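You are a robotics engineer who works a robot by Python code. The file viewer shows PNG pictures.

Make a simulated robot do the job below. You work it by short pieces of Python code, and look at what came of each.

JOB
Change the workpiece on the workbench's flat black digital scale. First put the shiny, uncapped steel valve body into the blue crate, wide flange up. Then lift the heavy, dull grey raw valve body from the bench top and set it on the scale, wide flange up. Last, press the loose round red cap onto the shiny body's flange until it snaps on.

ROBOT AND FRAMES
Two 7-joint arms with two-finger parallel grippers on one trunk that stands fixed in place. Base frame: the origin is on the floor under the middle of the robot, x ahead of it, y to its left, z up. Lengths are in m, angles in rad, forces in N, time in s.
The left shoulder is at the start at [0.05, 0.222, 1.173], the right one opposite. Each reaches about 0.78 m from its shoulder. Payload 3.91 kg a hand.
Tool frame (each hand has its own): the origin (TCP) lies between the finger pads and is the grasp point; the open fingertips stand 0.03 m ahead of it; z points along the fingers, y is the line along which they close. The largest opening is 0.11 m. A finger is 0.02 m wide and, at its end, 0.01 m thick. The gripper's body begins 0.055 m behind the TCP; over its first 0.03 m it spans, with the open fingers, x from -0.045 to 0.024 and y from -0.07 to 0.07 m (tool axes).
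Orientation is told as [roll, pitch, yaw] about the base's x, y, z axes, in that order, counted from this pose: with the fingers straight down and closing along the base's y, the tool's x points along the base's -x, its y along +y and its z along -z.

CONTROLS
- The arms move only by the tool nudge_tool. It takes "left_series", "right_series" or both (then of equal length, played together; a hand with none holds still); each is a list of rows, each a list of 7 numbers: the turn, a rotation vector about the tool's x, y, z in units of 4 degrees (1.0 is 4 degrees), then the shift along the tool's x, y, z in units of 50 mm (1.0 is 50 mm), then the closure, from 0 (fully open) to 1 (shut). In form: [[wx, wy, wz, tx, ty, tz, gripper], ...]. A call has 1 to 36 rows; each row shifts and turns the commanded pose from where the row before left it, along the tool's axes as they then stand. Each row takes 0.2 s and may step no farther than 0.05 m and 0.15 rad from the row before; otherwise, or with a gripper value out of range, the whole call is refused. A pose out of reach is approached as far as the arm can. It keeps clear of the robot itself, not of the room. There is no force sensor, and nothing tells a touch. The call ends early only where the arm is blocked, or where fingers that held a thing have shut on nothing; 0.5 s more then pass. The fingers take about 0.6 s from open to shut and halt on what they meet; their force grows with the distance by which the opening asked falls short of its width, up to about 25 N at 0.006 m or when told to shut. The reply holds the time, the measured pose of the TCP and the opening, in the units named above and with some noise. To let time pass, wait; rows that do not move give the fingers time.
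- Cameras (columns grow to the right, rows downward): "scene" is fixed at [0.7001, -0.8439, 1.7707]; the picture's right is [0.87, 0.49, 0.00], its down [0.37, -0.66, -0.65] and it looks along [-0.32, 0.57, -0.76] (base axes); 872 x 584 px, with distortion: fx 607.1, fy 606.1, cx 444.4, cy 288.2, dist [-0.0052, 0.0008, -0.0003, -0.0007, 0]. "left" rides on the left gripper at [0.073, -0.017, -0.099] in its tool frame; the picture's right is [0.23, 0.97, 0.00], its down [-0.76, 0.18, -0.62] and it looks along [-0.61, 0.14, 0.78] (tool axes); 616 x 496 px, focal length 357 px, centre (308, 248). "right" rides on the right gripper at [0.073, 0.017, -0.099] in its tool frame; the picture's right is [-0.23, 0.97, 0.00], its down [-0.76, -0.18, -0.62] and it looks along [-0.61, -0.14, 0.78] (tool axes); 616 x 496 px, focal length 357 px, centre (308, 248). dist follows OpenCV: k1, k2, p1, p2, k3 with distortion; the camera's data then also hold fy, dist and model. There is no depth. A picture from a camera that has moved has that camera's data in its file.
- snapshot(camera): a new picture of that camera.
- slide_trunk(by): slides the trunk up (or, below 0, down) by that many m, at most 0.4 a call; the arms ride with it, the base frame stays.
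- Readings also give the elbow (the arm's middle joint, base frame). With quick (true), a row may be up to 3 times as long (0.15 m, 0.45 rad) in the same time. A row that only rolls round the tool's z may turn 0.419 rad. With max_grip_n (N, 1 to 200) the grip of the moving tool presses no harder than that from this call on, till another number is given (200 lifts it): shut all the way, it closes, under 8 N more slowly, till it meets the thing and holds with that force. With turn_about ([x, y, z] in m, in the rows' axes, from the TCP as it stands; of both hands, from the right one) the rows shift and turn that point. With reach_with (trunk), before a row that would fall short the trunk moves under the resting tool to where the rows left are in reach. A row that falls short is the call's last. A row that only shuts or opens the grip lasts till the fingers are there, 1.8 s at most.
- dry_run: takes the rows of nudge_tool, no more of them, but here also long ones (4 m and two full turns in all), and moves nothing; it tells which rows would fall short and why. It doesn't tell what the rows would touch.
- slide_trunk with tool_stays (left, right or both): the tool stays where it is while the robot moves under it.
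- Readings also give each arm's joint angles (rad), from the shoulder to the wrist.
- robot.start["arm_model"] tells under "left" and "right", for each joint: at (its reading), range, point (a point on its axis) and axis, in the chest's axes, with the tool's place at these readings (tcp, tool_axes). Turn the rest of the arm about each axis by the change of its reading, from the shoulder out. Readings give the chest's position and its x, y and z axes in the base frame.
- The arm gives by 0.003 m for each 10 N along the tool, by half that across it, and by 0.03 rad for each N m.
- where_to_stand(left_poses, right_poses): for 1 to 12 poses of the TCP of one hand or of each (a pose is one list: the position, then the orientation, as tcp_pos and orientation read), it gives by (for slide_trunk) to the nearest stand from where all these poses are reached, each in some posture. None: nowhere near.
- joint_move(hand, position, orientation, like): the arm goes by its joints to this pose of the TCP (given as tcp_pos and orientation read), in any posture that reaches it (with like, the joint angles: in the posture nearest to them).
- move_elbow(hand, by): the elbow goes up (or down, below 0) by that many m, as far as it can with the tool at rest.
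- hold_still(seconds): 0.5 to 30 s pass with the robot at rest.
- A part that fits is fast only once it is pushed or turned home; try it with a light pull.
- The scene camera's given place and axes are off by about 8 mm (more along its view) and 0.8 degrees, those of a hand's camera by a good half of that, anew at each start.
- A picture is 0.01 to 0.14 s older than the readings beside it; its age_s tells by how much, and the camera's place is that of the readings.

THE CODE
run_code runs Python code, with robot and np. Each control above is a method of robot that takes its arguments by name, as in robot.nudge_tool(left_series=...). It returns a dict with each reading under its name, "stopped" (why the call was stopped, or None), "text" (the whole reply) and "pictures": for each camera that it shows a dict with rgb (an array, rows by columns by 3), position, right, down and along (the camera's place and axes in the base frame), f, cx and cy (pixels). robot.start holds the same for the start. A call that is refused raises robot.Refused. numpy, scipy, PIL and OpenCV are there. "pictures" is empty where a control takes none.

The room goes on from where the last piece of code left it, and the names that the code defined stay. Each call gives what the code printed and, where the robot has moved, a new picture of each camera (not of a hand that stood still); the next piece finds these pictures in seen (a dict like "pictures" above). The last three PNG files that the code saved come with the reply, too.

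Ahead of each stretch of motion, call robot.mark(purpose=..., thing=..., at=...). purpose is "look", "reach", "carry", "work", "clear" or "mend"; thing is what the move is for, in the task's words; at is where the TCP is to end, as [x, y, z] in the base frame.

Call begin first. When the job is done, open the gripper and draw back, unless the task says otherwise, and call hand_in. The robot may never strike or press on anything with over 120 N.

Request:
begin()

```text
The code runs in /workdir/runs/start0.
time_s: 0.0
left_tcp_pos: [0.4029, 0.029, 1.2002]
left_orientation: [0.001, 0.0, 0.001]
left_grip_width: 0.1101
left_joint angles: [2.0, 0.288, -1.401, 1.496, 1.977, -1.874, 1.307]
left_elbow: [0.3145, 0.2896, 1.2974]
right_tcp_pos: [0.2076, -0.188, 1.2852]
right_orientation: [0.001, -0.001, 0.0]
right_grip_width: 0.11
right_joint angles: [2.48, 0.88, -1.354, 2.033, -0.545, 2.011, -1.667]
right_elbow: [0.1721, -0.4418, 1.3365]
trunk travel left (down, up): [-0.415, 0.068]
chest position: [-0.0008, -0.0003, 1.1725]
chest axes: [[1.0, 0.0, 0.0], [0.0, 1.0, 0.0], [0.0, 0.0, 1.0]]
at 0 s; pictures: scene, right, left
```

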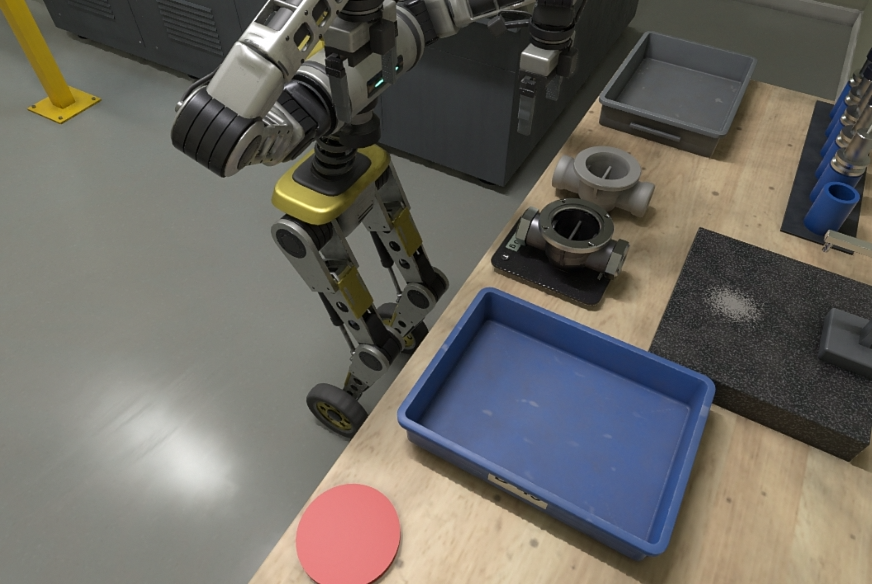

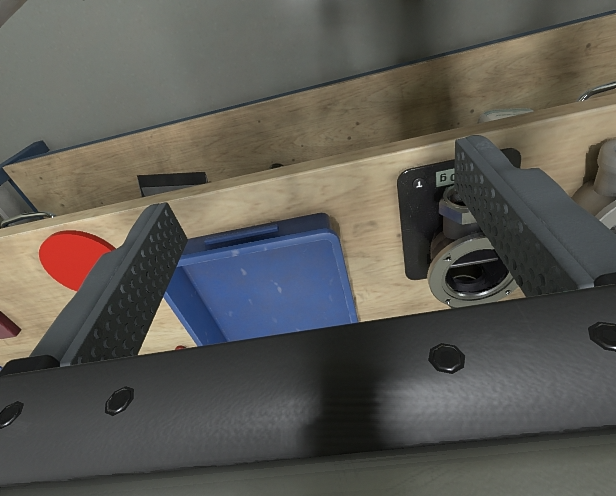

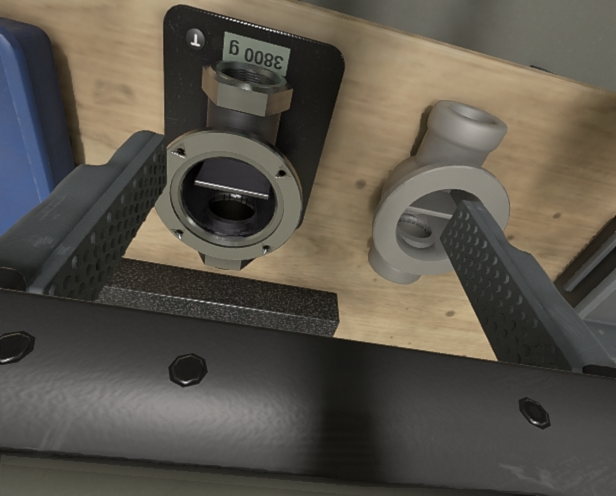

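```python
from PIL import Image
import cv2, json
S=robot.start
print(S.keys())
print(S['text'])
for k,p in S['pictures'].items():
    print(k,{a:b for a,b in p.items() if a!='rgb'})
    Image.fromarray(p['rgb']).save(f'{k}0.png')
print(S['arm_model'])
def crop(p,box,scale,name):
    im=Image.fromarray(p['rgb'] if isinstance(p,dict) else p).crop(box)
    im=im.resize((int(im.width*scale),int(im.height*scale)),Image.BICUBIC); im.save(name)
crop(S['pictures']['scene'],(480,130,680,320),5,'a.png')
crop(S['pictures']['left'],(140,0,540,300),3,'b.png')
crop(S['pictures']['right'],(380,120,616,320),4,'c.png')
```

```text
dict_keys(['stopped', 'text', 'time_s', 'left_tcp_pos', 'left_orientation', 'left_grip_width', 'left_joint angles', 'left_elbow', 'right_tcp_pos', 'right_orientation', 'right_grip_width', 'right_joint angles', 'right_elbow', 'trunk travel left (down, up)', 'chest position', 'chest axes', 'pictures', 'arm_model'])
time_s: 0.0
left_tcp_pos: [0.4029, 0.029, 1.2002]
left_orientation: [0.001, 0.0, 0.001]
left_grip_width: 0.1101
left_joint angles: [2.0, 0.288, -1.401, 1.496, 1.977, -1.874, 1.307]
left_elbow: [0.3145, 0.2896, 1.2974]
right_tcp_pos: [0.2076, -0.188, 1.2852]
right_orientation: [0.001, -0.001, 0.0]
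right_grip_width: 0.11
right_joint angles: [2.48, 0.88, -1.354, 2.033, -0.545, 2.011, -1.667]
right_elbow: [0.1721, -0.4418, 1.3365]
trunk travel left (down, up): [-0.415, 0.068]
chest position: [-0.0008, -0.0003, 1.1725]
chest axes: [[1.0, 0.0, 0.0], [0.0, 1.0, 0.0], [0.0, 0.0, 1.0]]
scene {'position': array([ 0.7001, -0.8439,  1.7707]), 'right': array([0.8718, 0.4899, 0.    ]), 'down': array([ 0.3707, -0.6595, -0.6539]), 'along': array([-0.3204,  0.5701, -0.7566]), 'f': 607.1, 'cx': 444.4, 'cy': 288.2, 'fy': 606.1, 'dist': array([-0.0052,  0.0008, -0.0003, -0.0007,  0.    ]), 'model': 'radial', 'age_s': 0.076}
right {'position': array([ 0.1339, -0.1709,  1.3851]), 'right': array([ 2.288e-01,  9.735e-01, -4.000e-04]), 'down': array([ 0.7613, -0.1787,  0.6233]), 'along': array([ 0.6067, -0.1429, -0.7819]), 'f': 357.3, 'cx': 308.0, 'cy': 248.0, 'age_s': 0.028}
left {'position': array([0.3281, 0.0127, 1.3004]), 'right': array([-2.282e-01,  9.736e-01, -5.000e-04]), 'down': array([0.7612, 0.1788, 0.6234]), 'along': array([ 0.6071,  0.1419, -0.7818]), 'f': 357.3, 'cx': 308.0, 'cy': 248.0, 'age_s': 0.043}
{'left': {'at': [1.99945, 0.28798, -1.40185, 1.4954, 1.97711, -1.87361, 1.30673], 'range': [[-1.15192, 2.96706], [-0.40143, 2.56563], [-2.56563, 2.56563], [0.03491, 2.51327], [-2.86234, 2.86234], [-2.00713, 2.00713], [-3.00197, 3.00197]], 'point': [[0.05, 0.1578, 0.0], [0.05, 0.2222, 0.0], [0.1279, 0.2476, 0.0356], [0.3132, 0.2878, 0.124], [0.3534, 0.21, 0.1591], [0.4023, 0.0297, 0.2175], [0.4023, 0.0296, 0.1625]], 'axis': [[0.0, -1.0, 0.0], [-0.4157, 0.0, 0.9095], [-0.8721, -0.284, -0.3986], [0.4532, -0.1612, -0.8767], [-0.2499, 0.9211, -0.2986], [-0.9651, -0.2618, 0.0001], [0.0, 0.0003, 1.0]], 'slides': [False, False, False, False, False, False, False], 'tcp': [0.4023, 0.0296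, 0.0275], 'tool_axes': [[-1.0, -0.0009, 0.0], [-0.0009, 1.0, -0.0003], [0.0, -0.0003, -1.0]]}, 'right': {'at': [2.48081, 0.87965, -1.3542, 2.03401, -0.54472, 2.00992, -1.66627], 'range': [[-1.15192, 2.96706], [-0.40143, 2.56563], [-2.56563, 2.56563], [0.03491, 2.51327], [-2.86234, 2.86234], [-2.00713, 2.00713], [-3.00197, 3.00197]], 'point': [[0.05, -0.1578, 0.0], [0.05, -0.2222, 0.0], [0.0849, -0.291, 0.0449], [0.1723, -0.4391, 0.1643], [0.1899, -0.3642, 0.2189], [0.2068, -0.1878, 0.3021], [0.2069, -0.1878, 0.2471]], 'axis': [[0.0, -1.0, 0.0], [0.7895, 0.0, -0.6137], [0.3912, -0.7705, 0.5033], [-0.8727, -0.137, 0.4687], [0.0866, 0.9012, 0.4246], [-0.9954, 0.0959, -0.0006], [0.0005, -0.0007, -1.0]], 'slides': [False, False, False, False, False, False, False], 'tcp': [0.2069, -0.1879, 0.1121], 'tool_axes': [[-1.0, 0.0006, -0.0005], [0.0006, 1.0, -0.0007], [0.0005, -0.0007, -1.0]]}}
at 0 s; pictures: a.png, b.png, c.png
```

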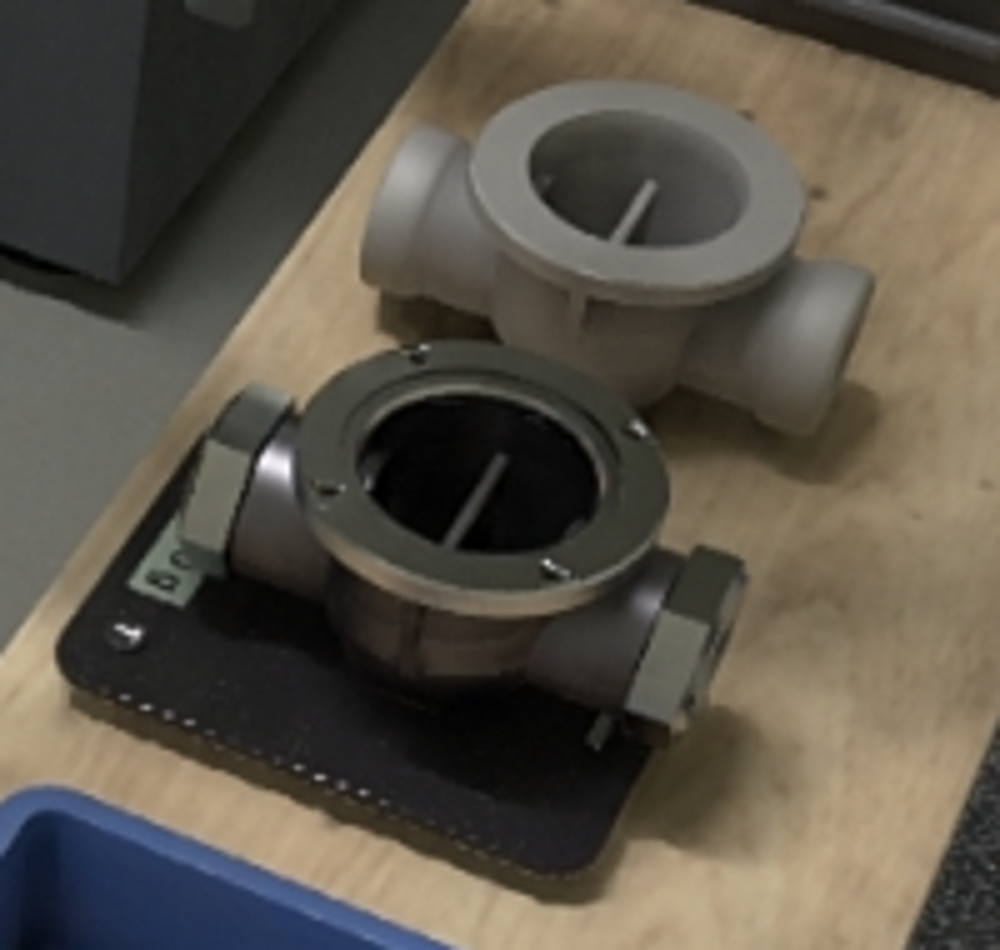

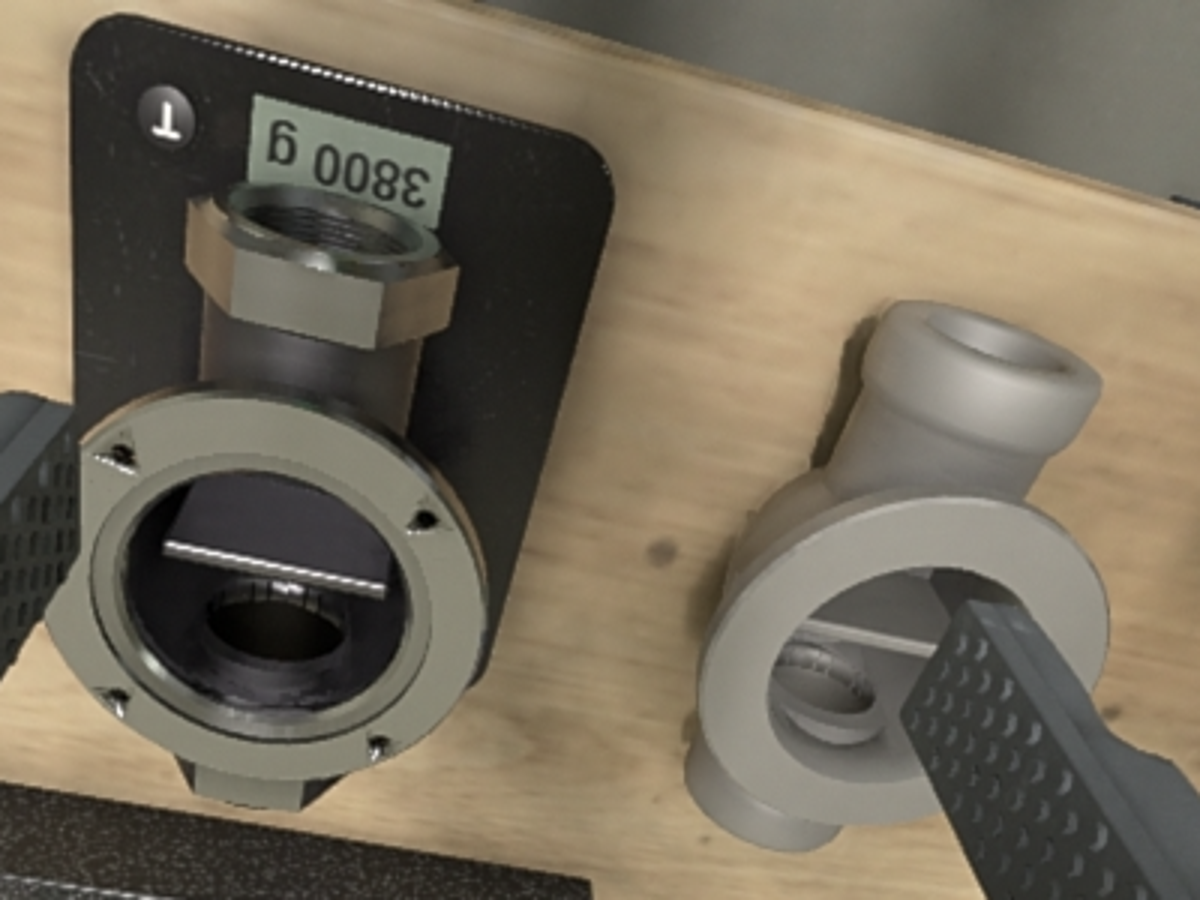

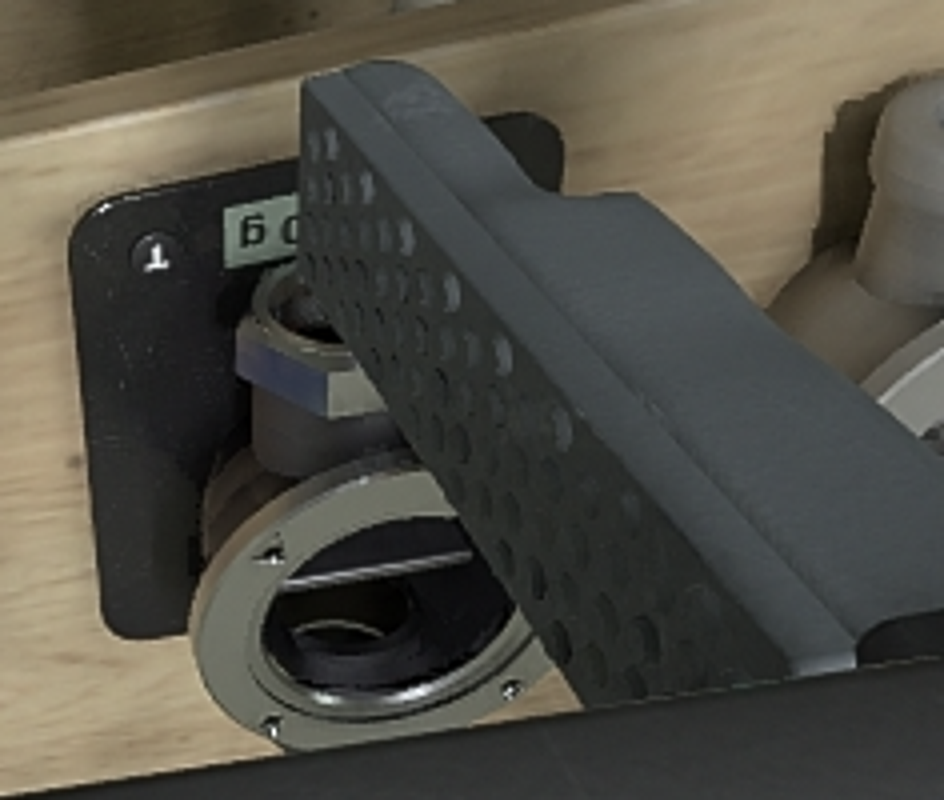

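```python
P0=S['pictures']
def ray(p,u,v):
    fx=p['f']; fy=p.get('fy',fx)
    if 'dist' in p:
        K=np.array([[fx,0,p['cx']],[0,fy,p['cy']],[0,0,1]])
        x,y=cv2.undistortPoints(np.array([[[u,v]]],float),K,np.array(p['dist'],float))[0,0]
    else: x,y=(u-p['cx'])/fx,(v-p['cy'])/fy
    d=x*np.array(p['right'])+y*np.array(p['down'])+np.array(p['along'])
    return np.array(p['position']),d/np.linalg.norm(d)
def proj(p,X):
    X=np.atleast_2d(X)-p['position']
    x=X@p['right'];y=X@p['down'];z=X@p['along']
    x=x/z;y=y/z
    if 'dist' in p:
        k1,k2,p1,p2,k3=p['dist'];r2=x*x+y*y;s=1+k1*r2+k2*r2*r2
        x,y=x*s+2*p1*x*y+p2*(r2+2*x*x),y*s+p1*(r2+2*y*y)+2*p2*x*y
    return np.c_[p['cx']+p['f']*x,p['cy']+p.get('fy',p['f'])*y]
def tri(obs):
    A=np.zeros((3,3));b=np.zeros(3);rs=[]
    for p,u,v in obs:
        o,d=ray(p,u,v);M=np.eye(3)-np.outer(d,d);A+=M;b+=M@o;rs.append((o,M))
    X=np.linalg.solve(A,b)
    return X,[round(float(np.linalg.norm(M@(X-o))),4) for o,M in rs]
def onz(p,u,v,z):
    o,d=ray(p,u,v);return o+d*(z-o[2])/d[2]
np.set_printoptions(precision=4,suppress=True)
sc=lambda x,y:(P0['scene'],480+x/5-.5,130+y/5-.5)
lf=lambda x,y:(P0['left'],140+x/3-.5,y/3-.5)
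rt=lambda x,y:(P0['right'],380+x/4-.5,120+y/4-.5)
F={'h--':[sc(327,490),lf(120,455),rt(272,553)],'h-+':[sc(418,355),lf(425,520)],'h+-':[sc(555,570),lf(117,700),rt(272,726)],'h++':[sc(637,430),lf(378,745),rt(512,690)],
'T':[sc(127,633),lf(166,117),rt(155,255)],'disp_a':[sc(128,585),lf(255,95),rt(224,208)],'disp_b':[sc(183,607),lf(247,180),rt(226,268)]}
for k,o in F.items():
    print(k,*tri(o), tri(o[:2])[0], tri(o[1:])[0] if len(o)>2 else '')
crop(P0['scene'],(270,260,740,584),2.5,'a.png')
crop(P0['right'],(0,150,400,380),3,'b.png')
```

```text
h-- [ 0.47   -0.063   1.0222] [0.0031, 0.0008, 0.0033] [ 0.4694 -0.0636  1.0199] [ 0.4679 -0.0618  1.0272]
h-+ [0.4699 0.0216 1.0193] [0.0012, 0.0012] [0.4699 0.0216 1.0193] 
h+- [ 0.5551 -0.0626  1.0227] [0.0025, 0.0008, 0.0031] [ 0.5547 -0.0632  1.0209] [ 0.551  -0.0616  1.0282]
h++ [0.5554 0.0215 1.022 ] [0.0025, 0.0014, 0.0033] [0.555  0.0216 1.0195] [0.5505 0.0209 1.0284]
T [ 0.4054 -0.0762  0.9275] [0.0034, 0.0016, 0.0041] [ 0.4039 -0.0766  0.924 ] [ 0.4034 -0.0747  0.9356]
disp_a [ 0.3937 -0.051   0.9255] [0.0031, 0.0017, 0.0037] [ 0.3922 -0.051   0.9219] [ 0.3922 -0.05    0.9326]
disp_b [ 0.4176 -0.0512  0.9258] [0.0034, 0.0017, 0.0041] [ 0.4162 -0.0514  0.9221] [ 0.4152 -0.0501  0.9343]
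at 0 s; pictures: a.png, b.png
```

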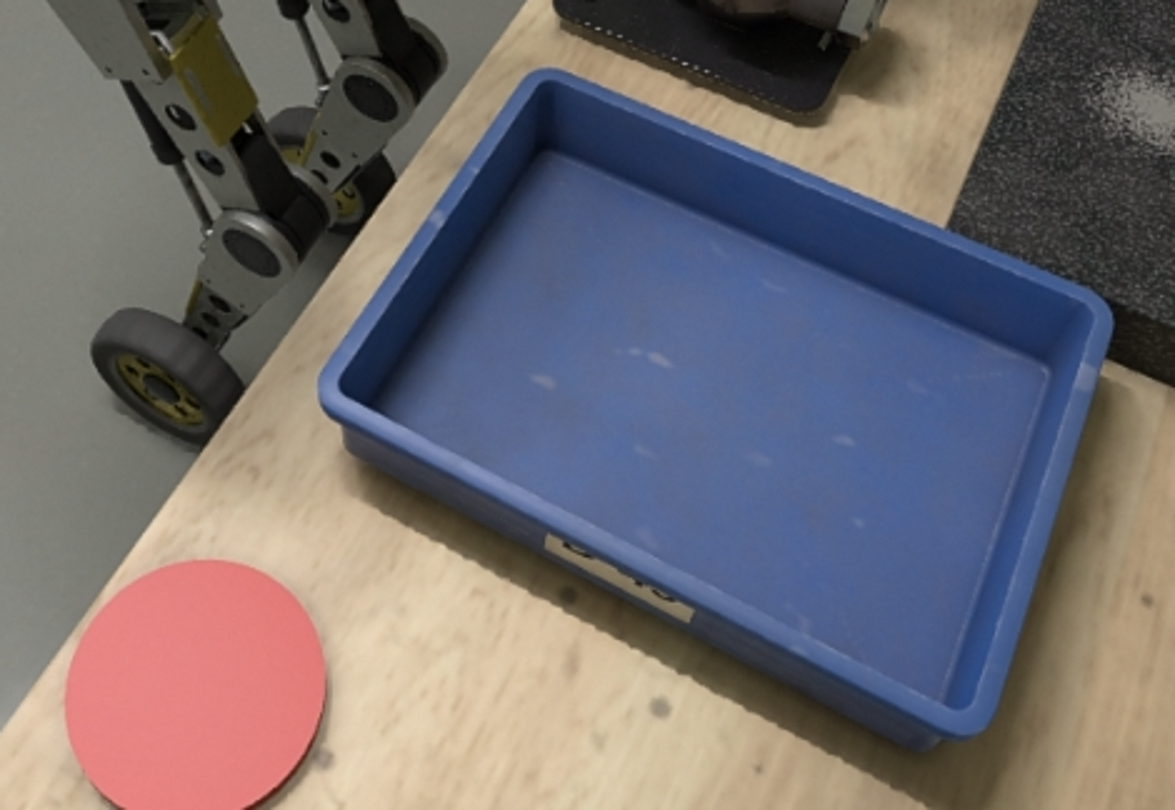

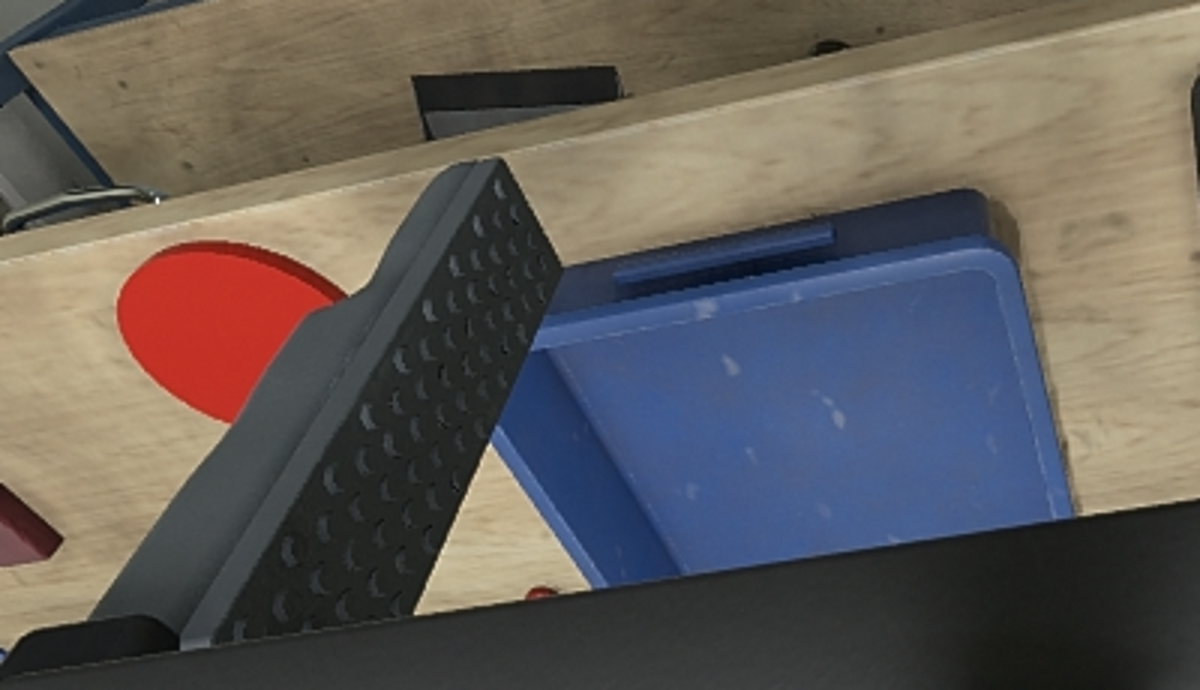

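```python
def snap(cam,n=6):
    acc=None
    for i in range(n):
        p=robot.snapshot(camera=cam)['pictures'][cam]
        acc=p['rgb'].astype(float) if acc is None else acc+p['rgb']
    p=dict(p);p['rgb']=np.clip(acc/n+.5,0,255).astype(np.uint8);return p
A0={c:snap(c) for c in ['scene','left','right']}
for c in A0: print(c,A0[c]['position'],A0[c]['along'])
Image.fromarray(A0['scene']['rgb']).resize((1744,1168),Image.LANCZOS).save('a.png')
Image.fromarray(A0['left']['rgb']).resize((1540,1240),Image.LANCZOS).save('b.png')
Image.fromarray(A0['right']['rgb']).resize((1540,1240),Image.LANCZOS).save('c.png')
```

```text
scene [ 0.7001 -0.8439  1.7707] [-0.3204  0.5701 -0.7566]
left [0.3281 0.0127 1.3004] [ 0.6071  0.1419 -0.7818]
right [ 0.1339 -0.1709  1.3851] [ 0.6067 -0.1429 -0.7819]
at 0 s; pictures: a.png, b.png, c.png
```

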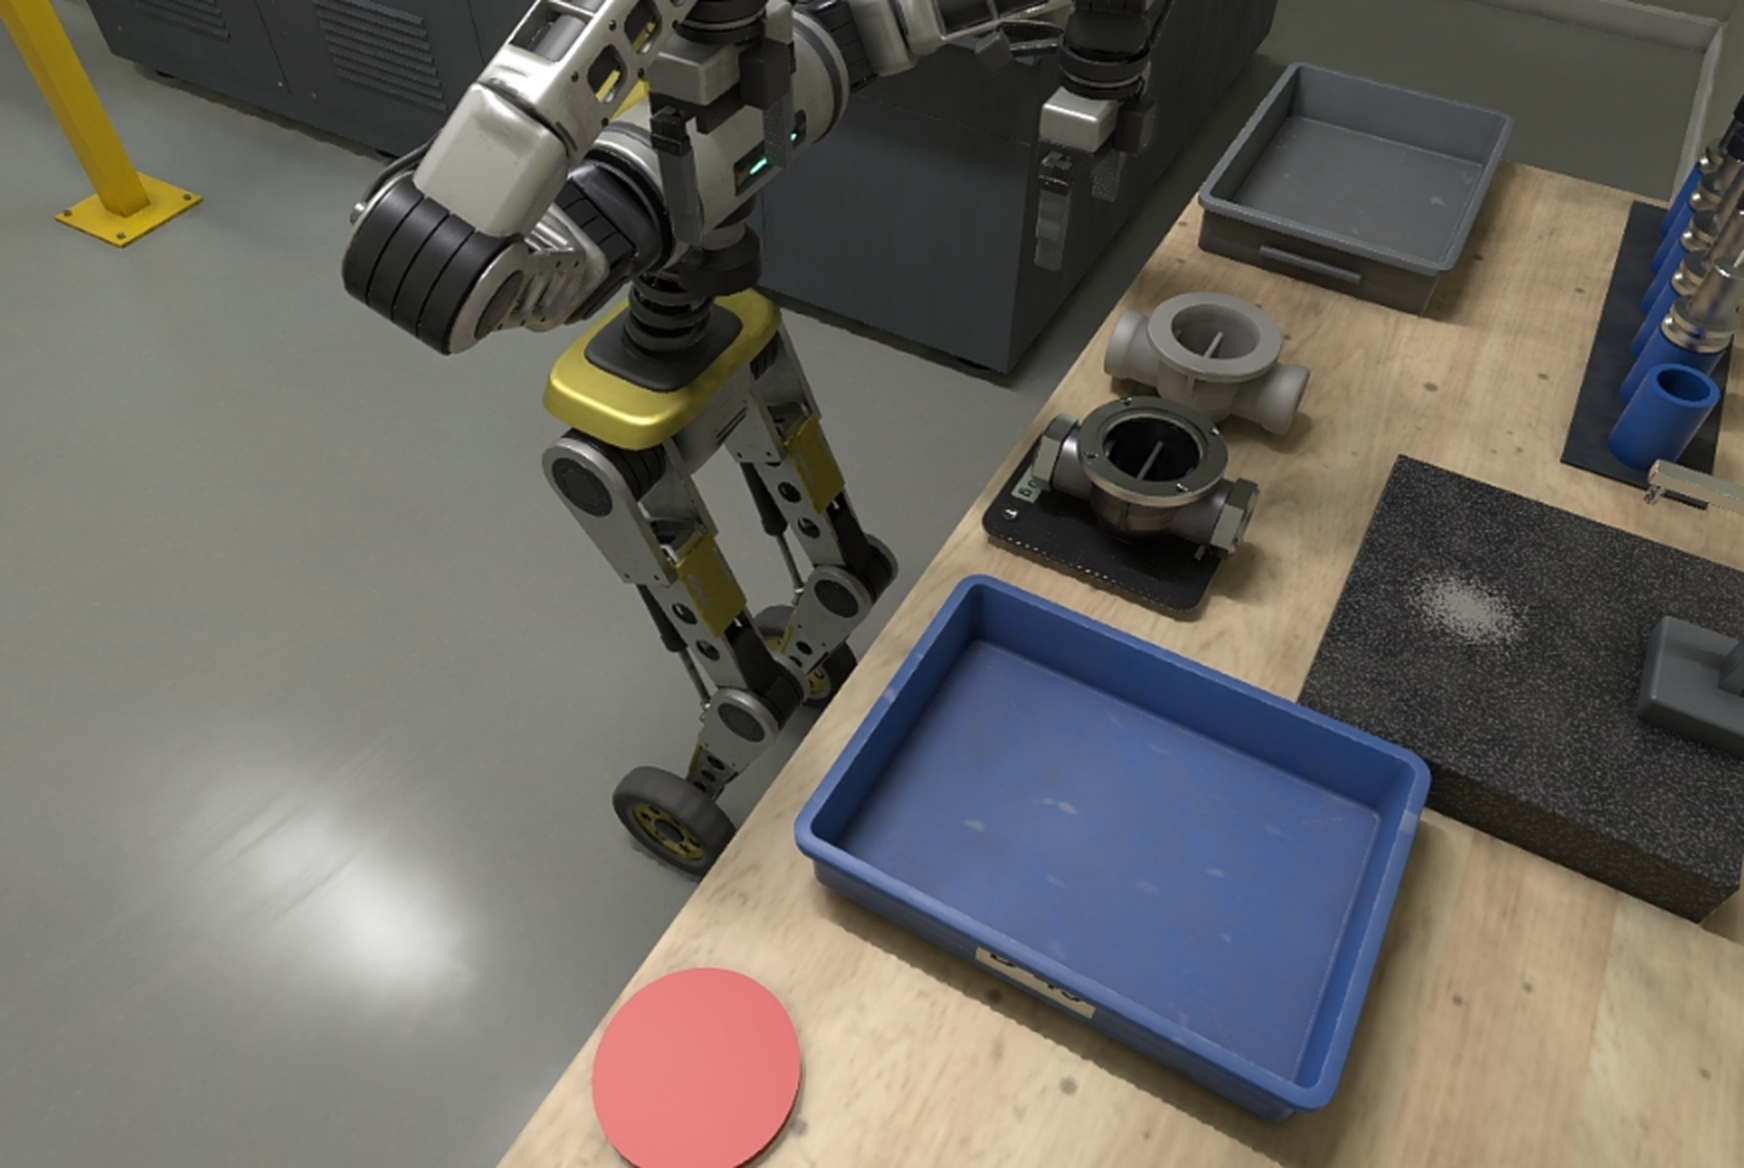

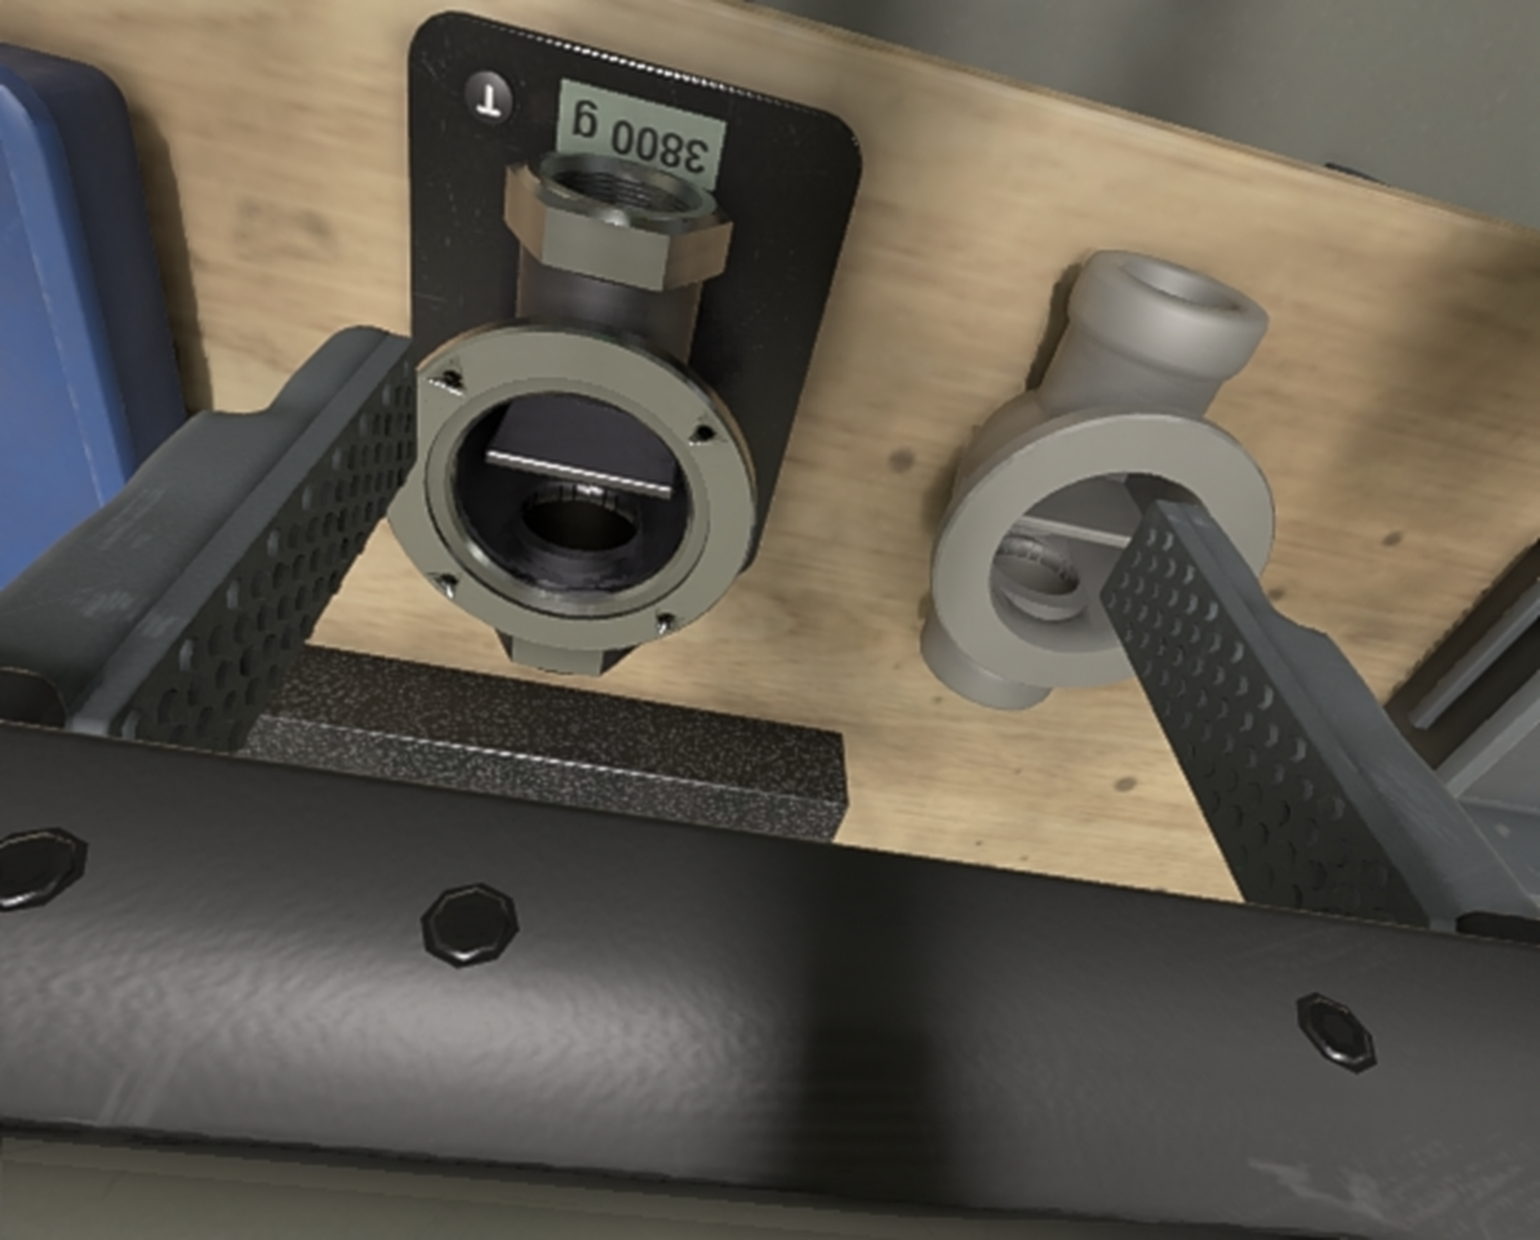

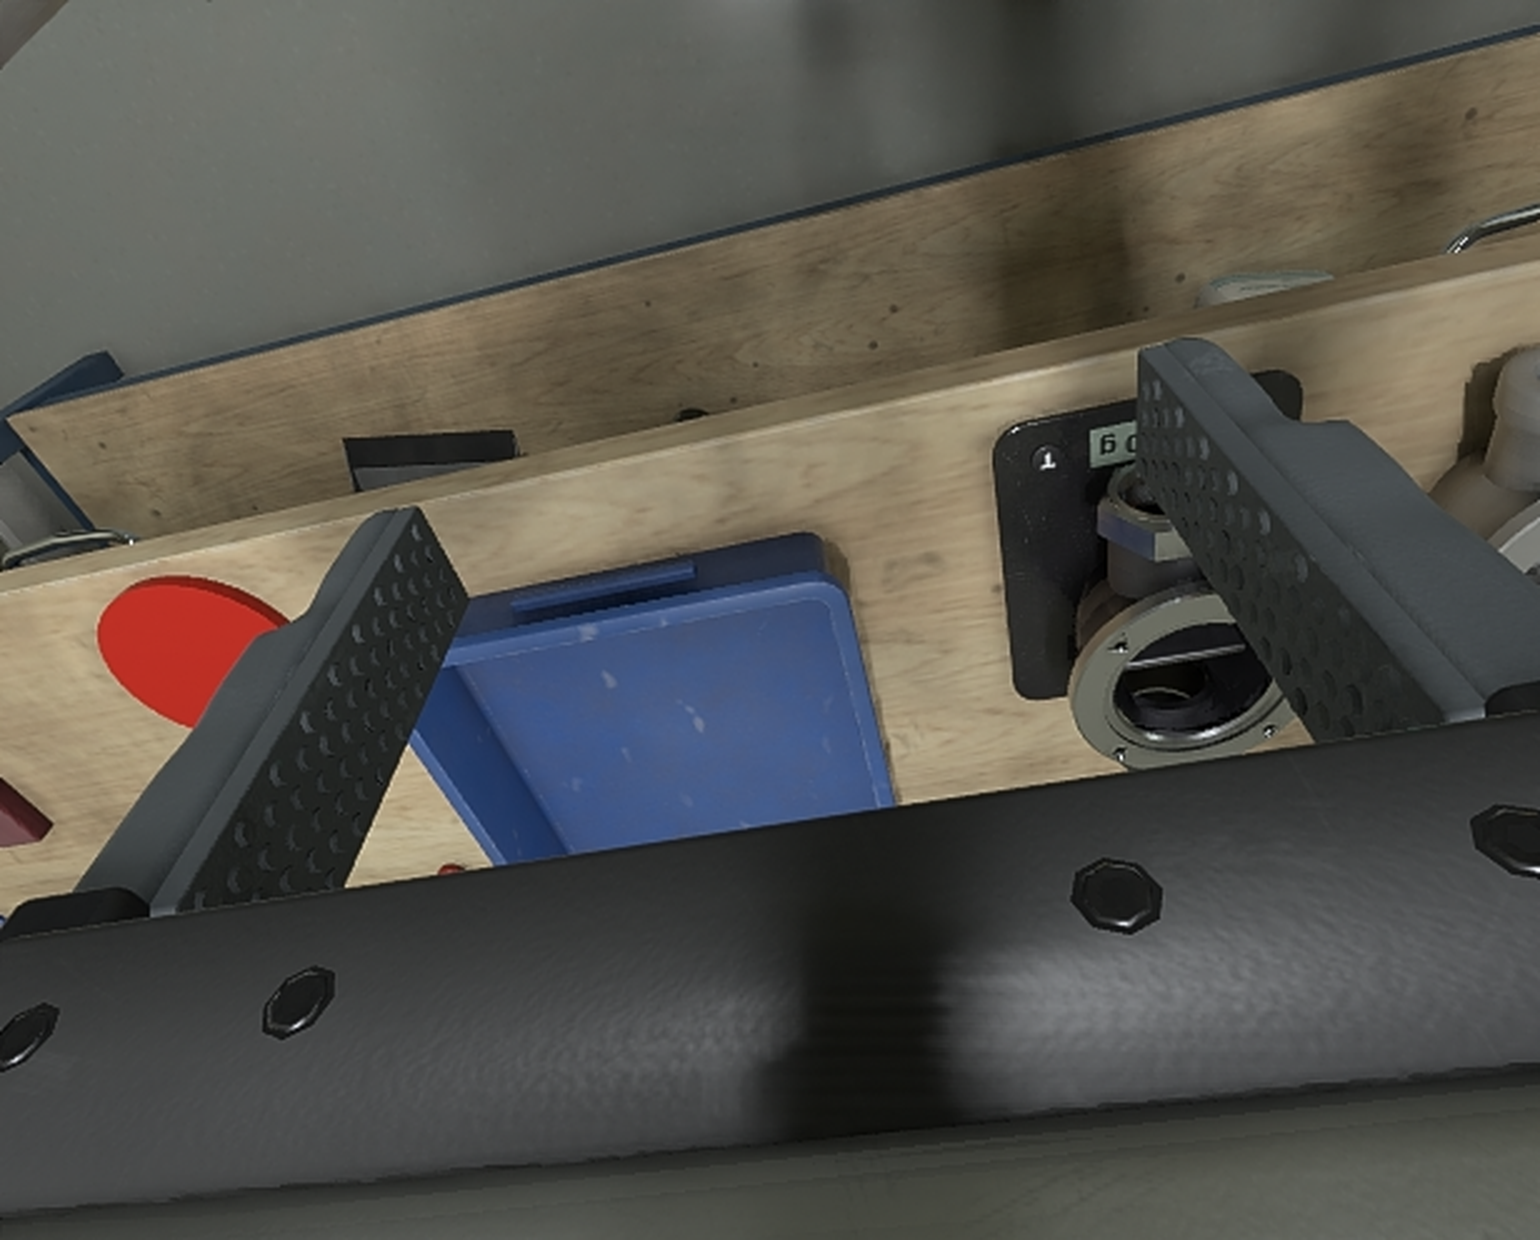

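```python
def crop(p,box,scale,name,gam=1.0,pts=None):
    a=(p['rgb'] if isinstance(p,dict) else p)
    if gam!=1: a=(255*(a/255.)**gam).astype(np.uint8)
    im=Image.fromarray(a).crop(box)
    im=np.array(im.resize((int(im.width*scale),int(im.height*scale)),Image.BICUBIC))
    if pts is not None:
        for uv,col in pts:
            for u,v in uv:
                cv2.circle(im,(int(round((u+.5-box[0])*scale)),int(round((v+.5-box[1])*scale))),1,col,-1)
    Image.fromarray(im).save(name)
crop(A0['scene'],(485,185,645,315),9,'a.png',0.6)
crop(A0['left'],(145,50,315,280),6,'b.png',0.6)
crop(A0['scene'],(540,135,670,230),10,'c.png',0.9)
```

```text
at 0 s; pictures: a.png, b.png, c.png
```

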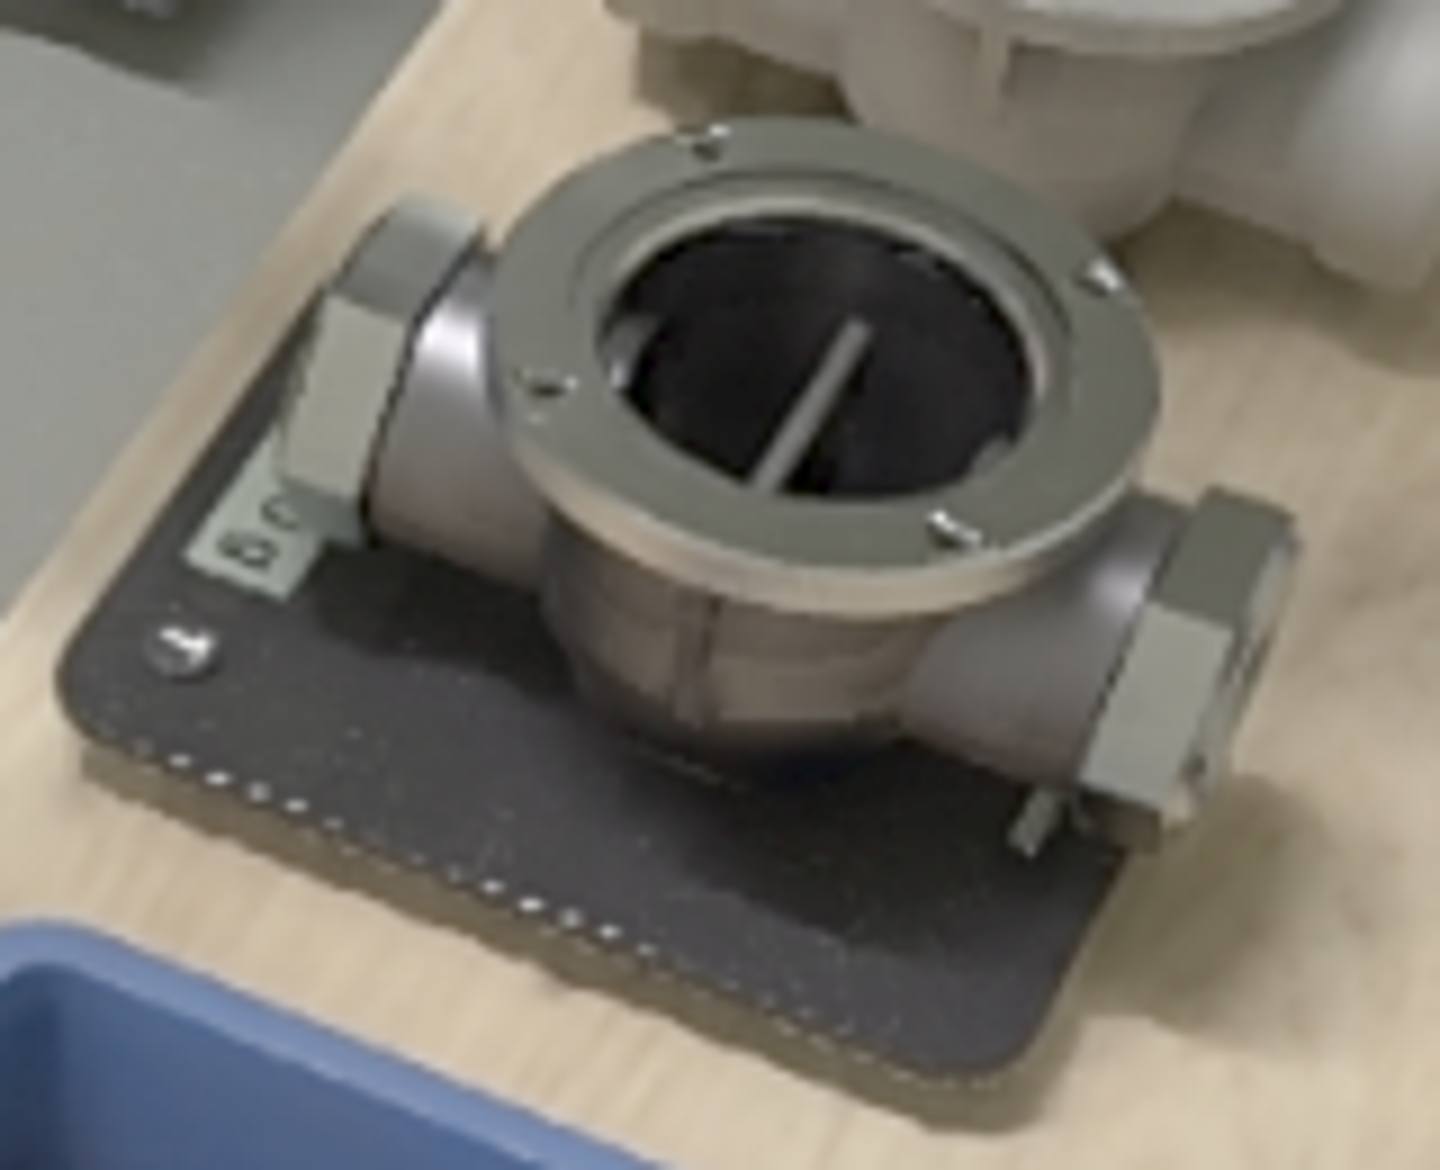

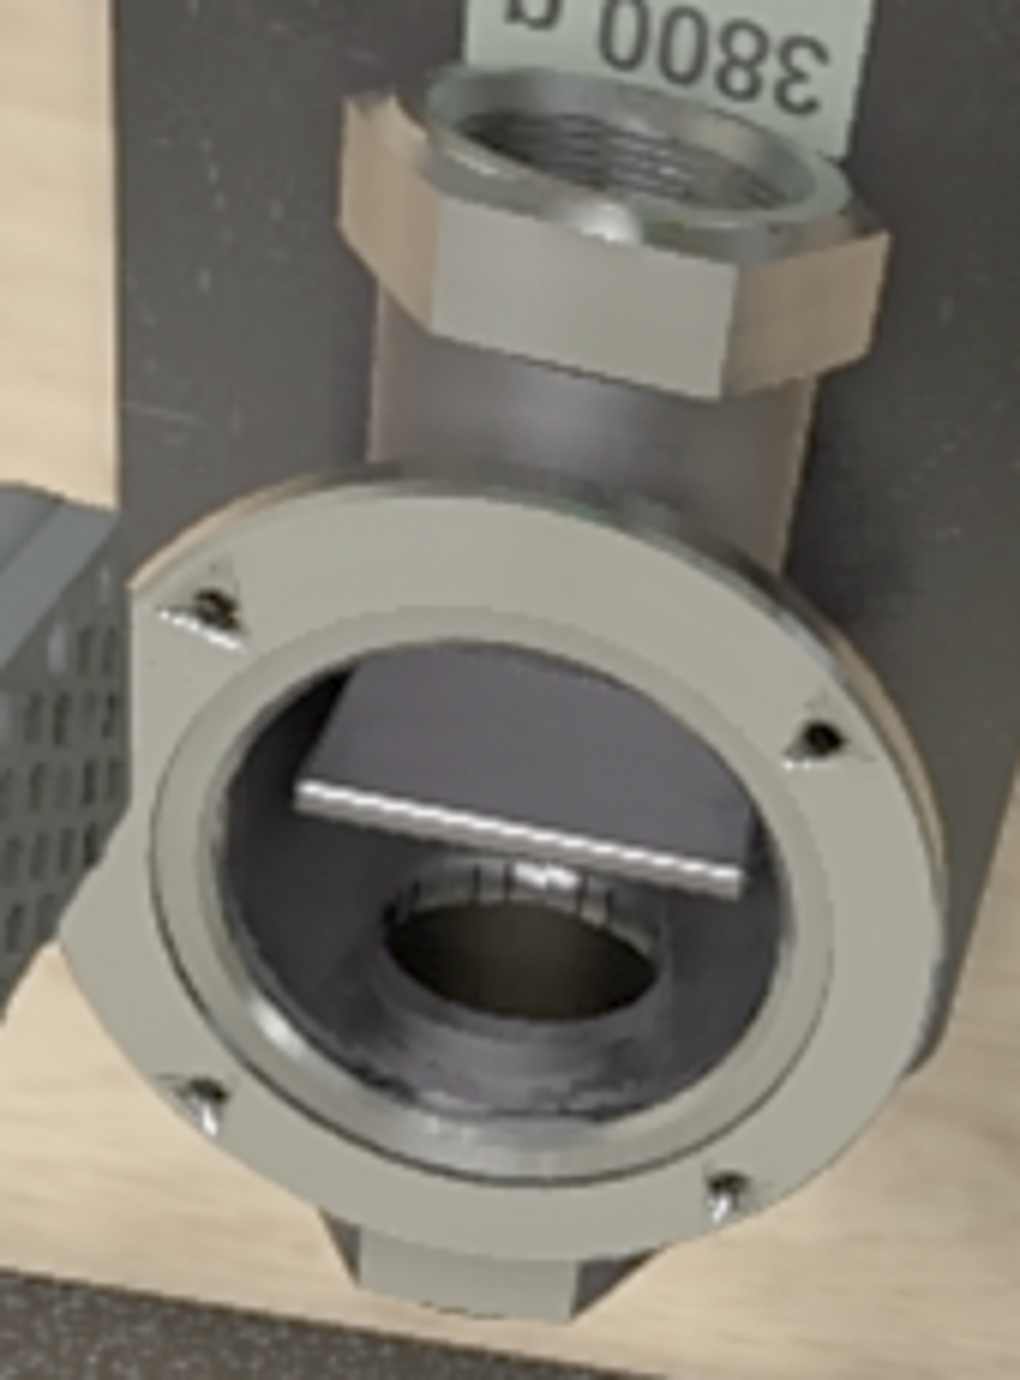

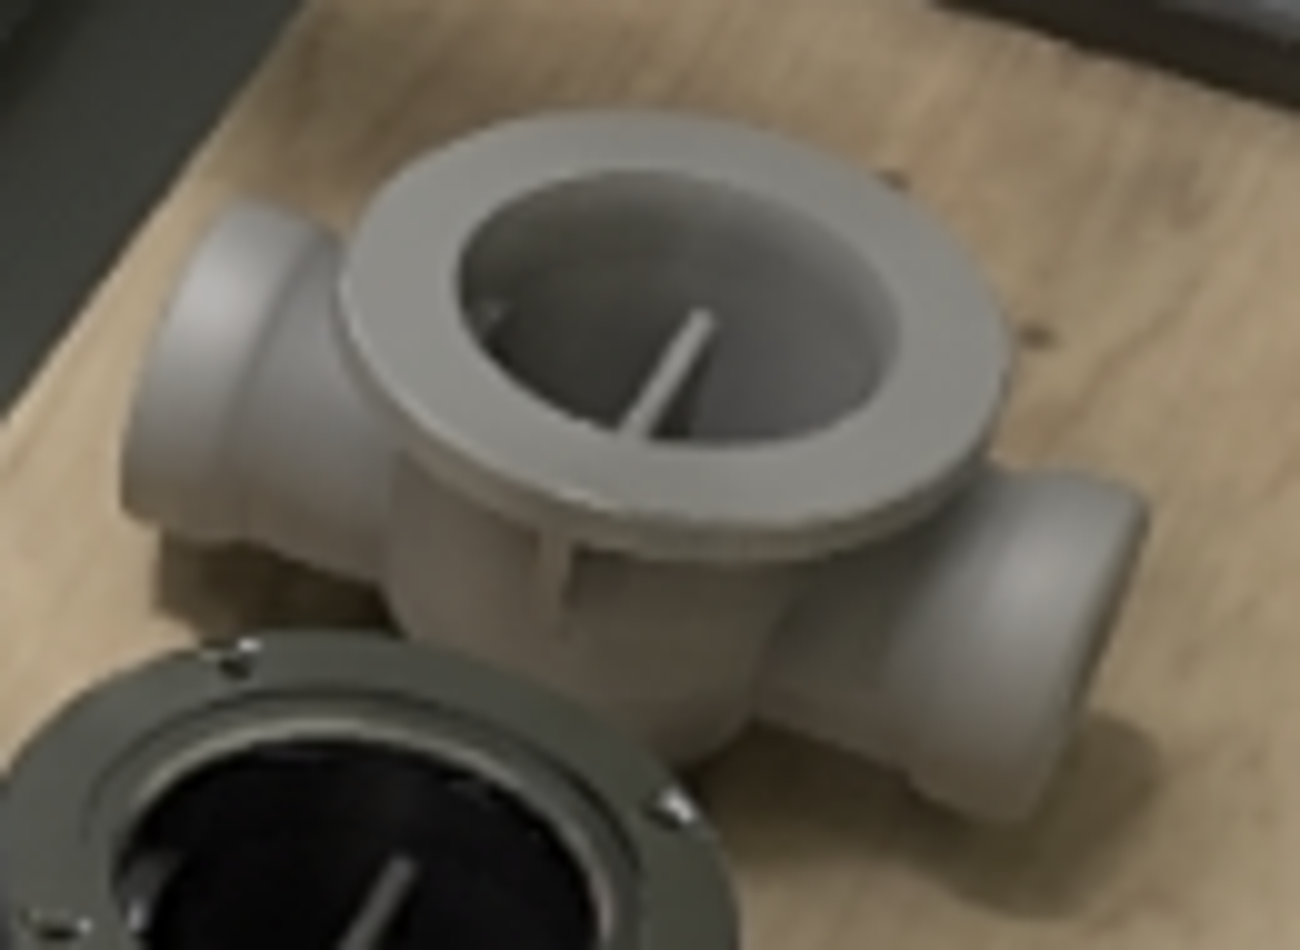

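```python
from scipy.optimize import least_squares
from scipy.spatial.transform import Rotation as Rot
def px(box0,s): return lambda x,y:(box0[0]+x/s-.5,box0[1]+y/s-.5)
sa=px((485,185),9); lb=px((145,50),6); s2=px((0,0),2); h25=px((0,0),2.5); r4=px((380,120),4); l3=px((140,0),3); s10=px((540,135),10)
for z in (0.90,):
    print([onz(A0['left'],*h25(*q),z) for q in [(902,460),(1393,538),(1126,784),(1275,594)]])
    print([onz(A0['scene'],*q,z) for q in [s2(1430,387),s10(1035,335),s10(893,180)]])
FE={
'h--':dict(scene=sa(545,385),left=lb(213,610),right=r4(272,553)),
'h-+':dict(scene=sa(707,147),left=lb(820,738)),
'h+-':dict(scene=sa(947,528),left=lb(205,1095),right=r4(272,724)),
'h++':dict(scene=sa(1097,277),left=lb(725,1188),right=r4(512,688)),
'T':dict(scene=sa(182,645),left=l3(166,117),right=r4(155,255)),
'da':dict(scene=sa(185,560),left=l3(255,95),right=r4(224,208)),
'db':dict(scene=sa(280,600),left=l3(247,182),right=r4(226,268)),
'hx1':dict(scene=sa(335,293),left=lb(440,200),right=r4(328,372)),
'hx2':dict(scene=sa(412,322),left=lb(432,332),right=r4(328,418)),
'hx3':dict(scene=sa(288,478),left=lb(345,105),right=r4(237,335)),
'hx4':dict(scene=sa(360,500),left=lb(338,225),right=r4(237,375)),
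'hx5':dict(scene=sa(1230,628),left=lb(360,1285)),
'hx6':dict(scene=sa(1290,515),left=lb(572,1322)),
'div':dict(scene=sa(858,322),left=lb(742,882)),
'k1':dict(scene=s2(1430,387),left=h25(1126,784)),
'k2':dict(scene=s10(893,180),left=h25(1393,538)),
'c1':dict(scene=s2(974,826),right=h25(609,679)),
'c2':dict(scene=s2(1067,807),right=h25(698,720)),
'c3':dict(scene=s2(1056,881),right=h25(627,753)),
'c4':dict(scene=s2(1147,888),right=h25(687,801)),
'c5':dict(scene=s2(889,694),right=h25(587,632)),
'c6':dict(scene=s2(917,657),right=h25(663,622)),
}
def adj(p,d):
    # d: rot (cam axes) , trans (cam axes)
    q=dict(p);R=np.c_[p['right'],p['down'],p['along']]
    R2=R@Rot.from_rotvec(d[:3]).as_matrix()
    q['right'],q['down'],q['along']=R2.T;q['position']=np.array(p['position'])+R@d[3:];return q
def Rtool(o): return Rot.from_euler('xyz',o).as_matrix()@np.diag([-1.,1,-1])
cams=['scene','left','right']
keys=list(FE)
X0=np.array([tri([(A0[c],*uv) for c,uv in FE[k].items()])[0] for k in keys])
def res(x):
    D={c:x[6*i:6*i+6] for i,c in enumerate(cams)};X=x[18:].reshape(-1,3);r=[]
    Q={c:adj(A0[c],D[c]) for c in cams}
    for k,Xk in zip(keys,X):
        for c,uv in FE[k].items(): r+=list((proj(Q[c],Xk)[0]-uv)/0.5)
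    for c in cams:
        s=1 if c=='scene' else .55
        r+=list(D[c][:3]/(np.radians(.8)*s/1.5))+list(D[c][3:]/(.008*s/1.5))
    I=keys.index
    for grp in (['h--','h-+','h+-','h++'],['c1','c2','c3','c4'],['k1','k2'],['hx1','hx2','hx5','hx6']):
        z=X[[I(k) for k in grp],2];r+=list((z-z.mean())/.0005)
    return np.array(r)
o=least_squares(res,np.r_[np.zeros(18),X0.ravel()])
print(o.cost,o.x[:18].reshape(3,6))
for k,X in zip(keys,o.x[18:].reshape(-1,3)):print(k,X)
D={c:o.x[6*i:6*i+6] for i,c in enumerate(cams)}
Q={c:adj(A0[c],D[c]) for c in cams}
for h in ['left','right']:
    R=Rtool(S[h+'_orientation']);t=np.array(S[h+'_tcp_pos'])
    pts=np.array([[x,y,.03] for y in(-.055,.055) for x in (.01,-.01)])
    print(h,(proj(A0[h],pts@R.T+t)+.5)*2.5,(proj(Q[h],pts@R.T+t)+.5)*2.5)
```

```text
[array([0.5234, 0.1256, 0.9   ]), array([0.5079, 0.3953, 0.9   ]), array([0.7206, 0.3488, 0.9   ]), array([0.5556, 0.3553, 0.9   ])]
[array([0.7133, 0.3444, 0.9   ]), array([0.5495, 0.3528, 0.9   ]), array([0.5027, 0.3933, 0.9   ])]
14.927413929074586 [[ 0.001   0.0043 -0.0038  0.0001 -0.0004  0.0022]
 [-0.0023  0.0015  0.0003 -0.0002  0.0012  0.0022]
 [ 0.0027 -0.0006 -0.0005 -0.0013 -0.0006 -0.0022]]
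h-- [ 0.4719 -0.0611  1.0218]
h-+ [0.472  0.023  1.0217]
h+- [ 0.5556 -0.061   1.0222]
h++ [0.5561 0.0229 1.0219]
T [ 0.407  -0.0745  0.9264]
da [ 0.3955 -0.0491  0.9239]
db [ 0.4195 -0.0494  0.9245]
hx1 [ 0.4176 -0.0381  1.0022]
hx2 [ 0.4348 -0.0379  1.0024]
hx3 [ 0.4186 -0.0579  0.9685]
hx4 [ 0.4347 -0.0579  0.9693]
hx5 [ 0.6097 -0.0384  1.0023]
hx6 [0.6101 0.0003 1.002 ]
div [0.5131 0.0163 0.9959]
k1 [0.7163 0.3439 0.9075]
k2 [0.5073 0.3894 0.9076]
c1 [ 0.5255 -0.3852  0.9081]
c2 [ 0.5822 -0.3336  0.9079]
c3 [ 0.602  -0.3972  0.9081]
c4 [ 0.6658 -0.3681  0.9082]
c5 [ 0.4281 -0.3523  0.981 ]
c6 [ 0.4305 -0.3076  0.9805]
left [[ 426.4135  366.2153]
 [ 427.2831  479.1535]
 [1094.6199  508.4137]
 [1045.7176  600.0894]] [[ 420.2764  351.5832]
 [ 421.66    467.4451]
 [1099.1955  497.3173]
 [1049.1697  590.9167]]
right [[ 441.8697  504.9215]
 [ 491.5253  597.2467]
 [1112.9543  361.4563]
 [1112.5908  475.5502]] [[ 454.7857  512.3528]
 [ 502.724   603.0253]
 [1116.0732  372.196 ]
 [1115.5622  483.8269]]
at 0 s; pictures: none, as the robot has not moved
```

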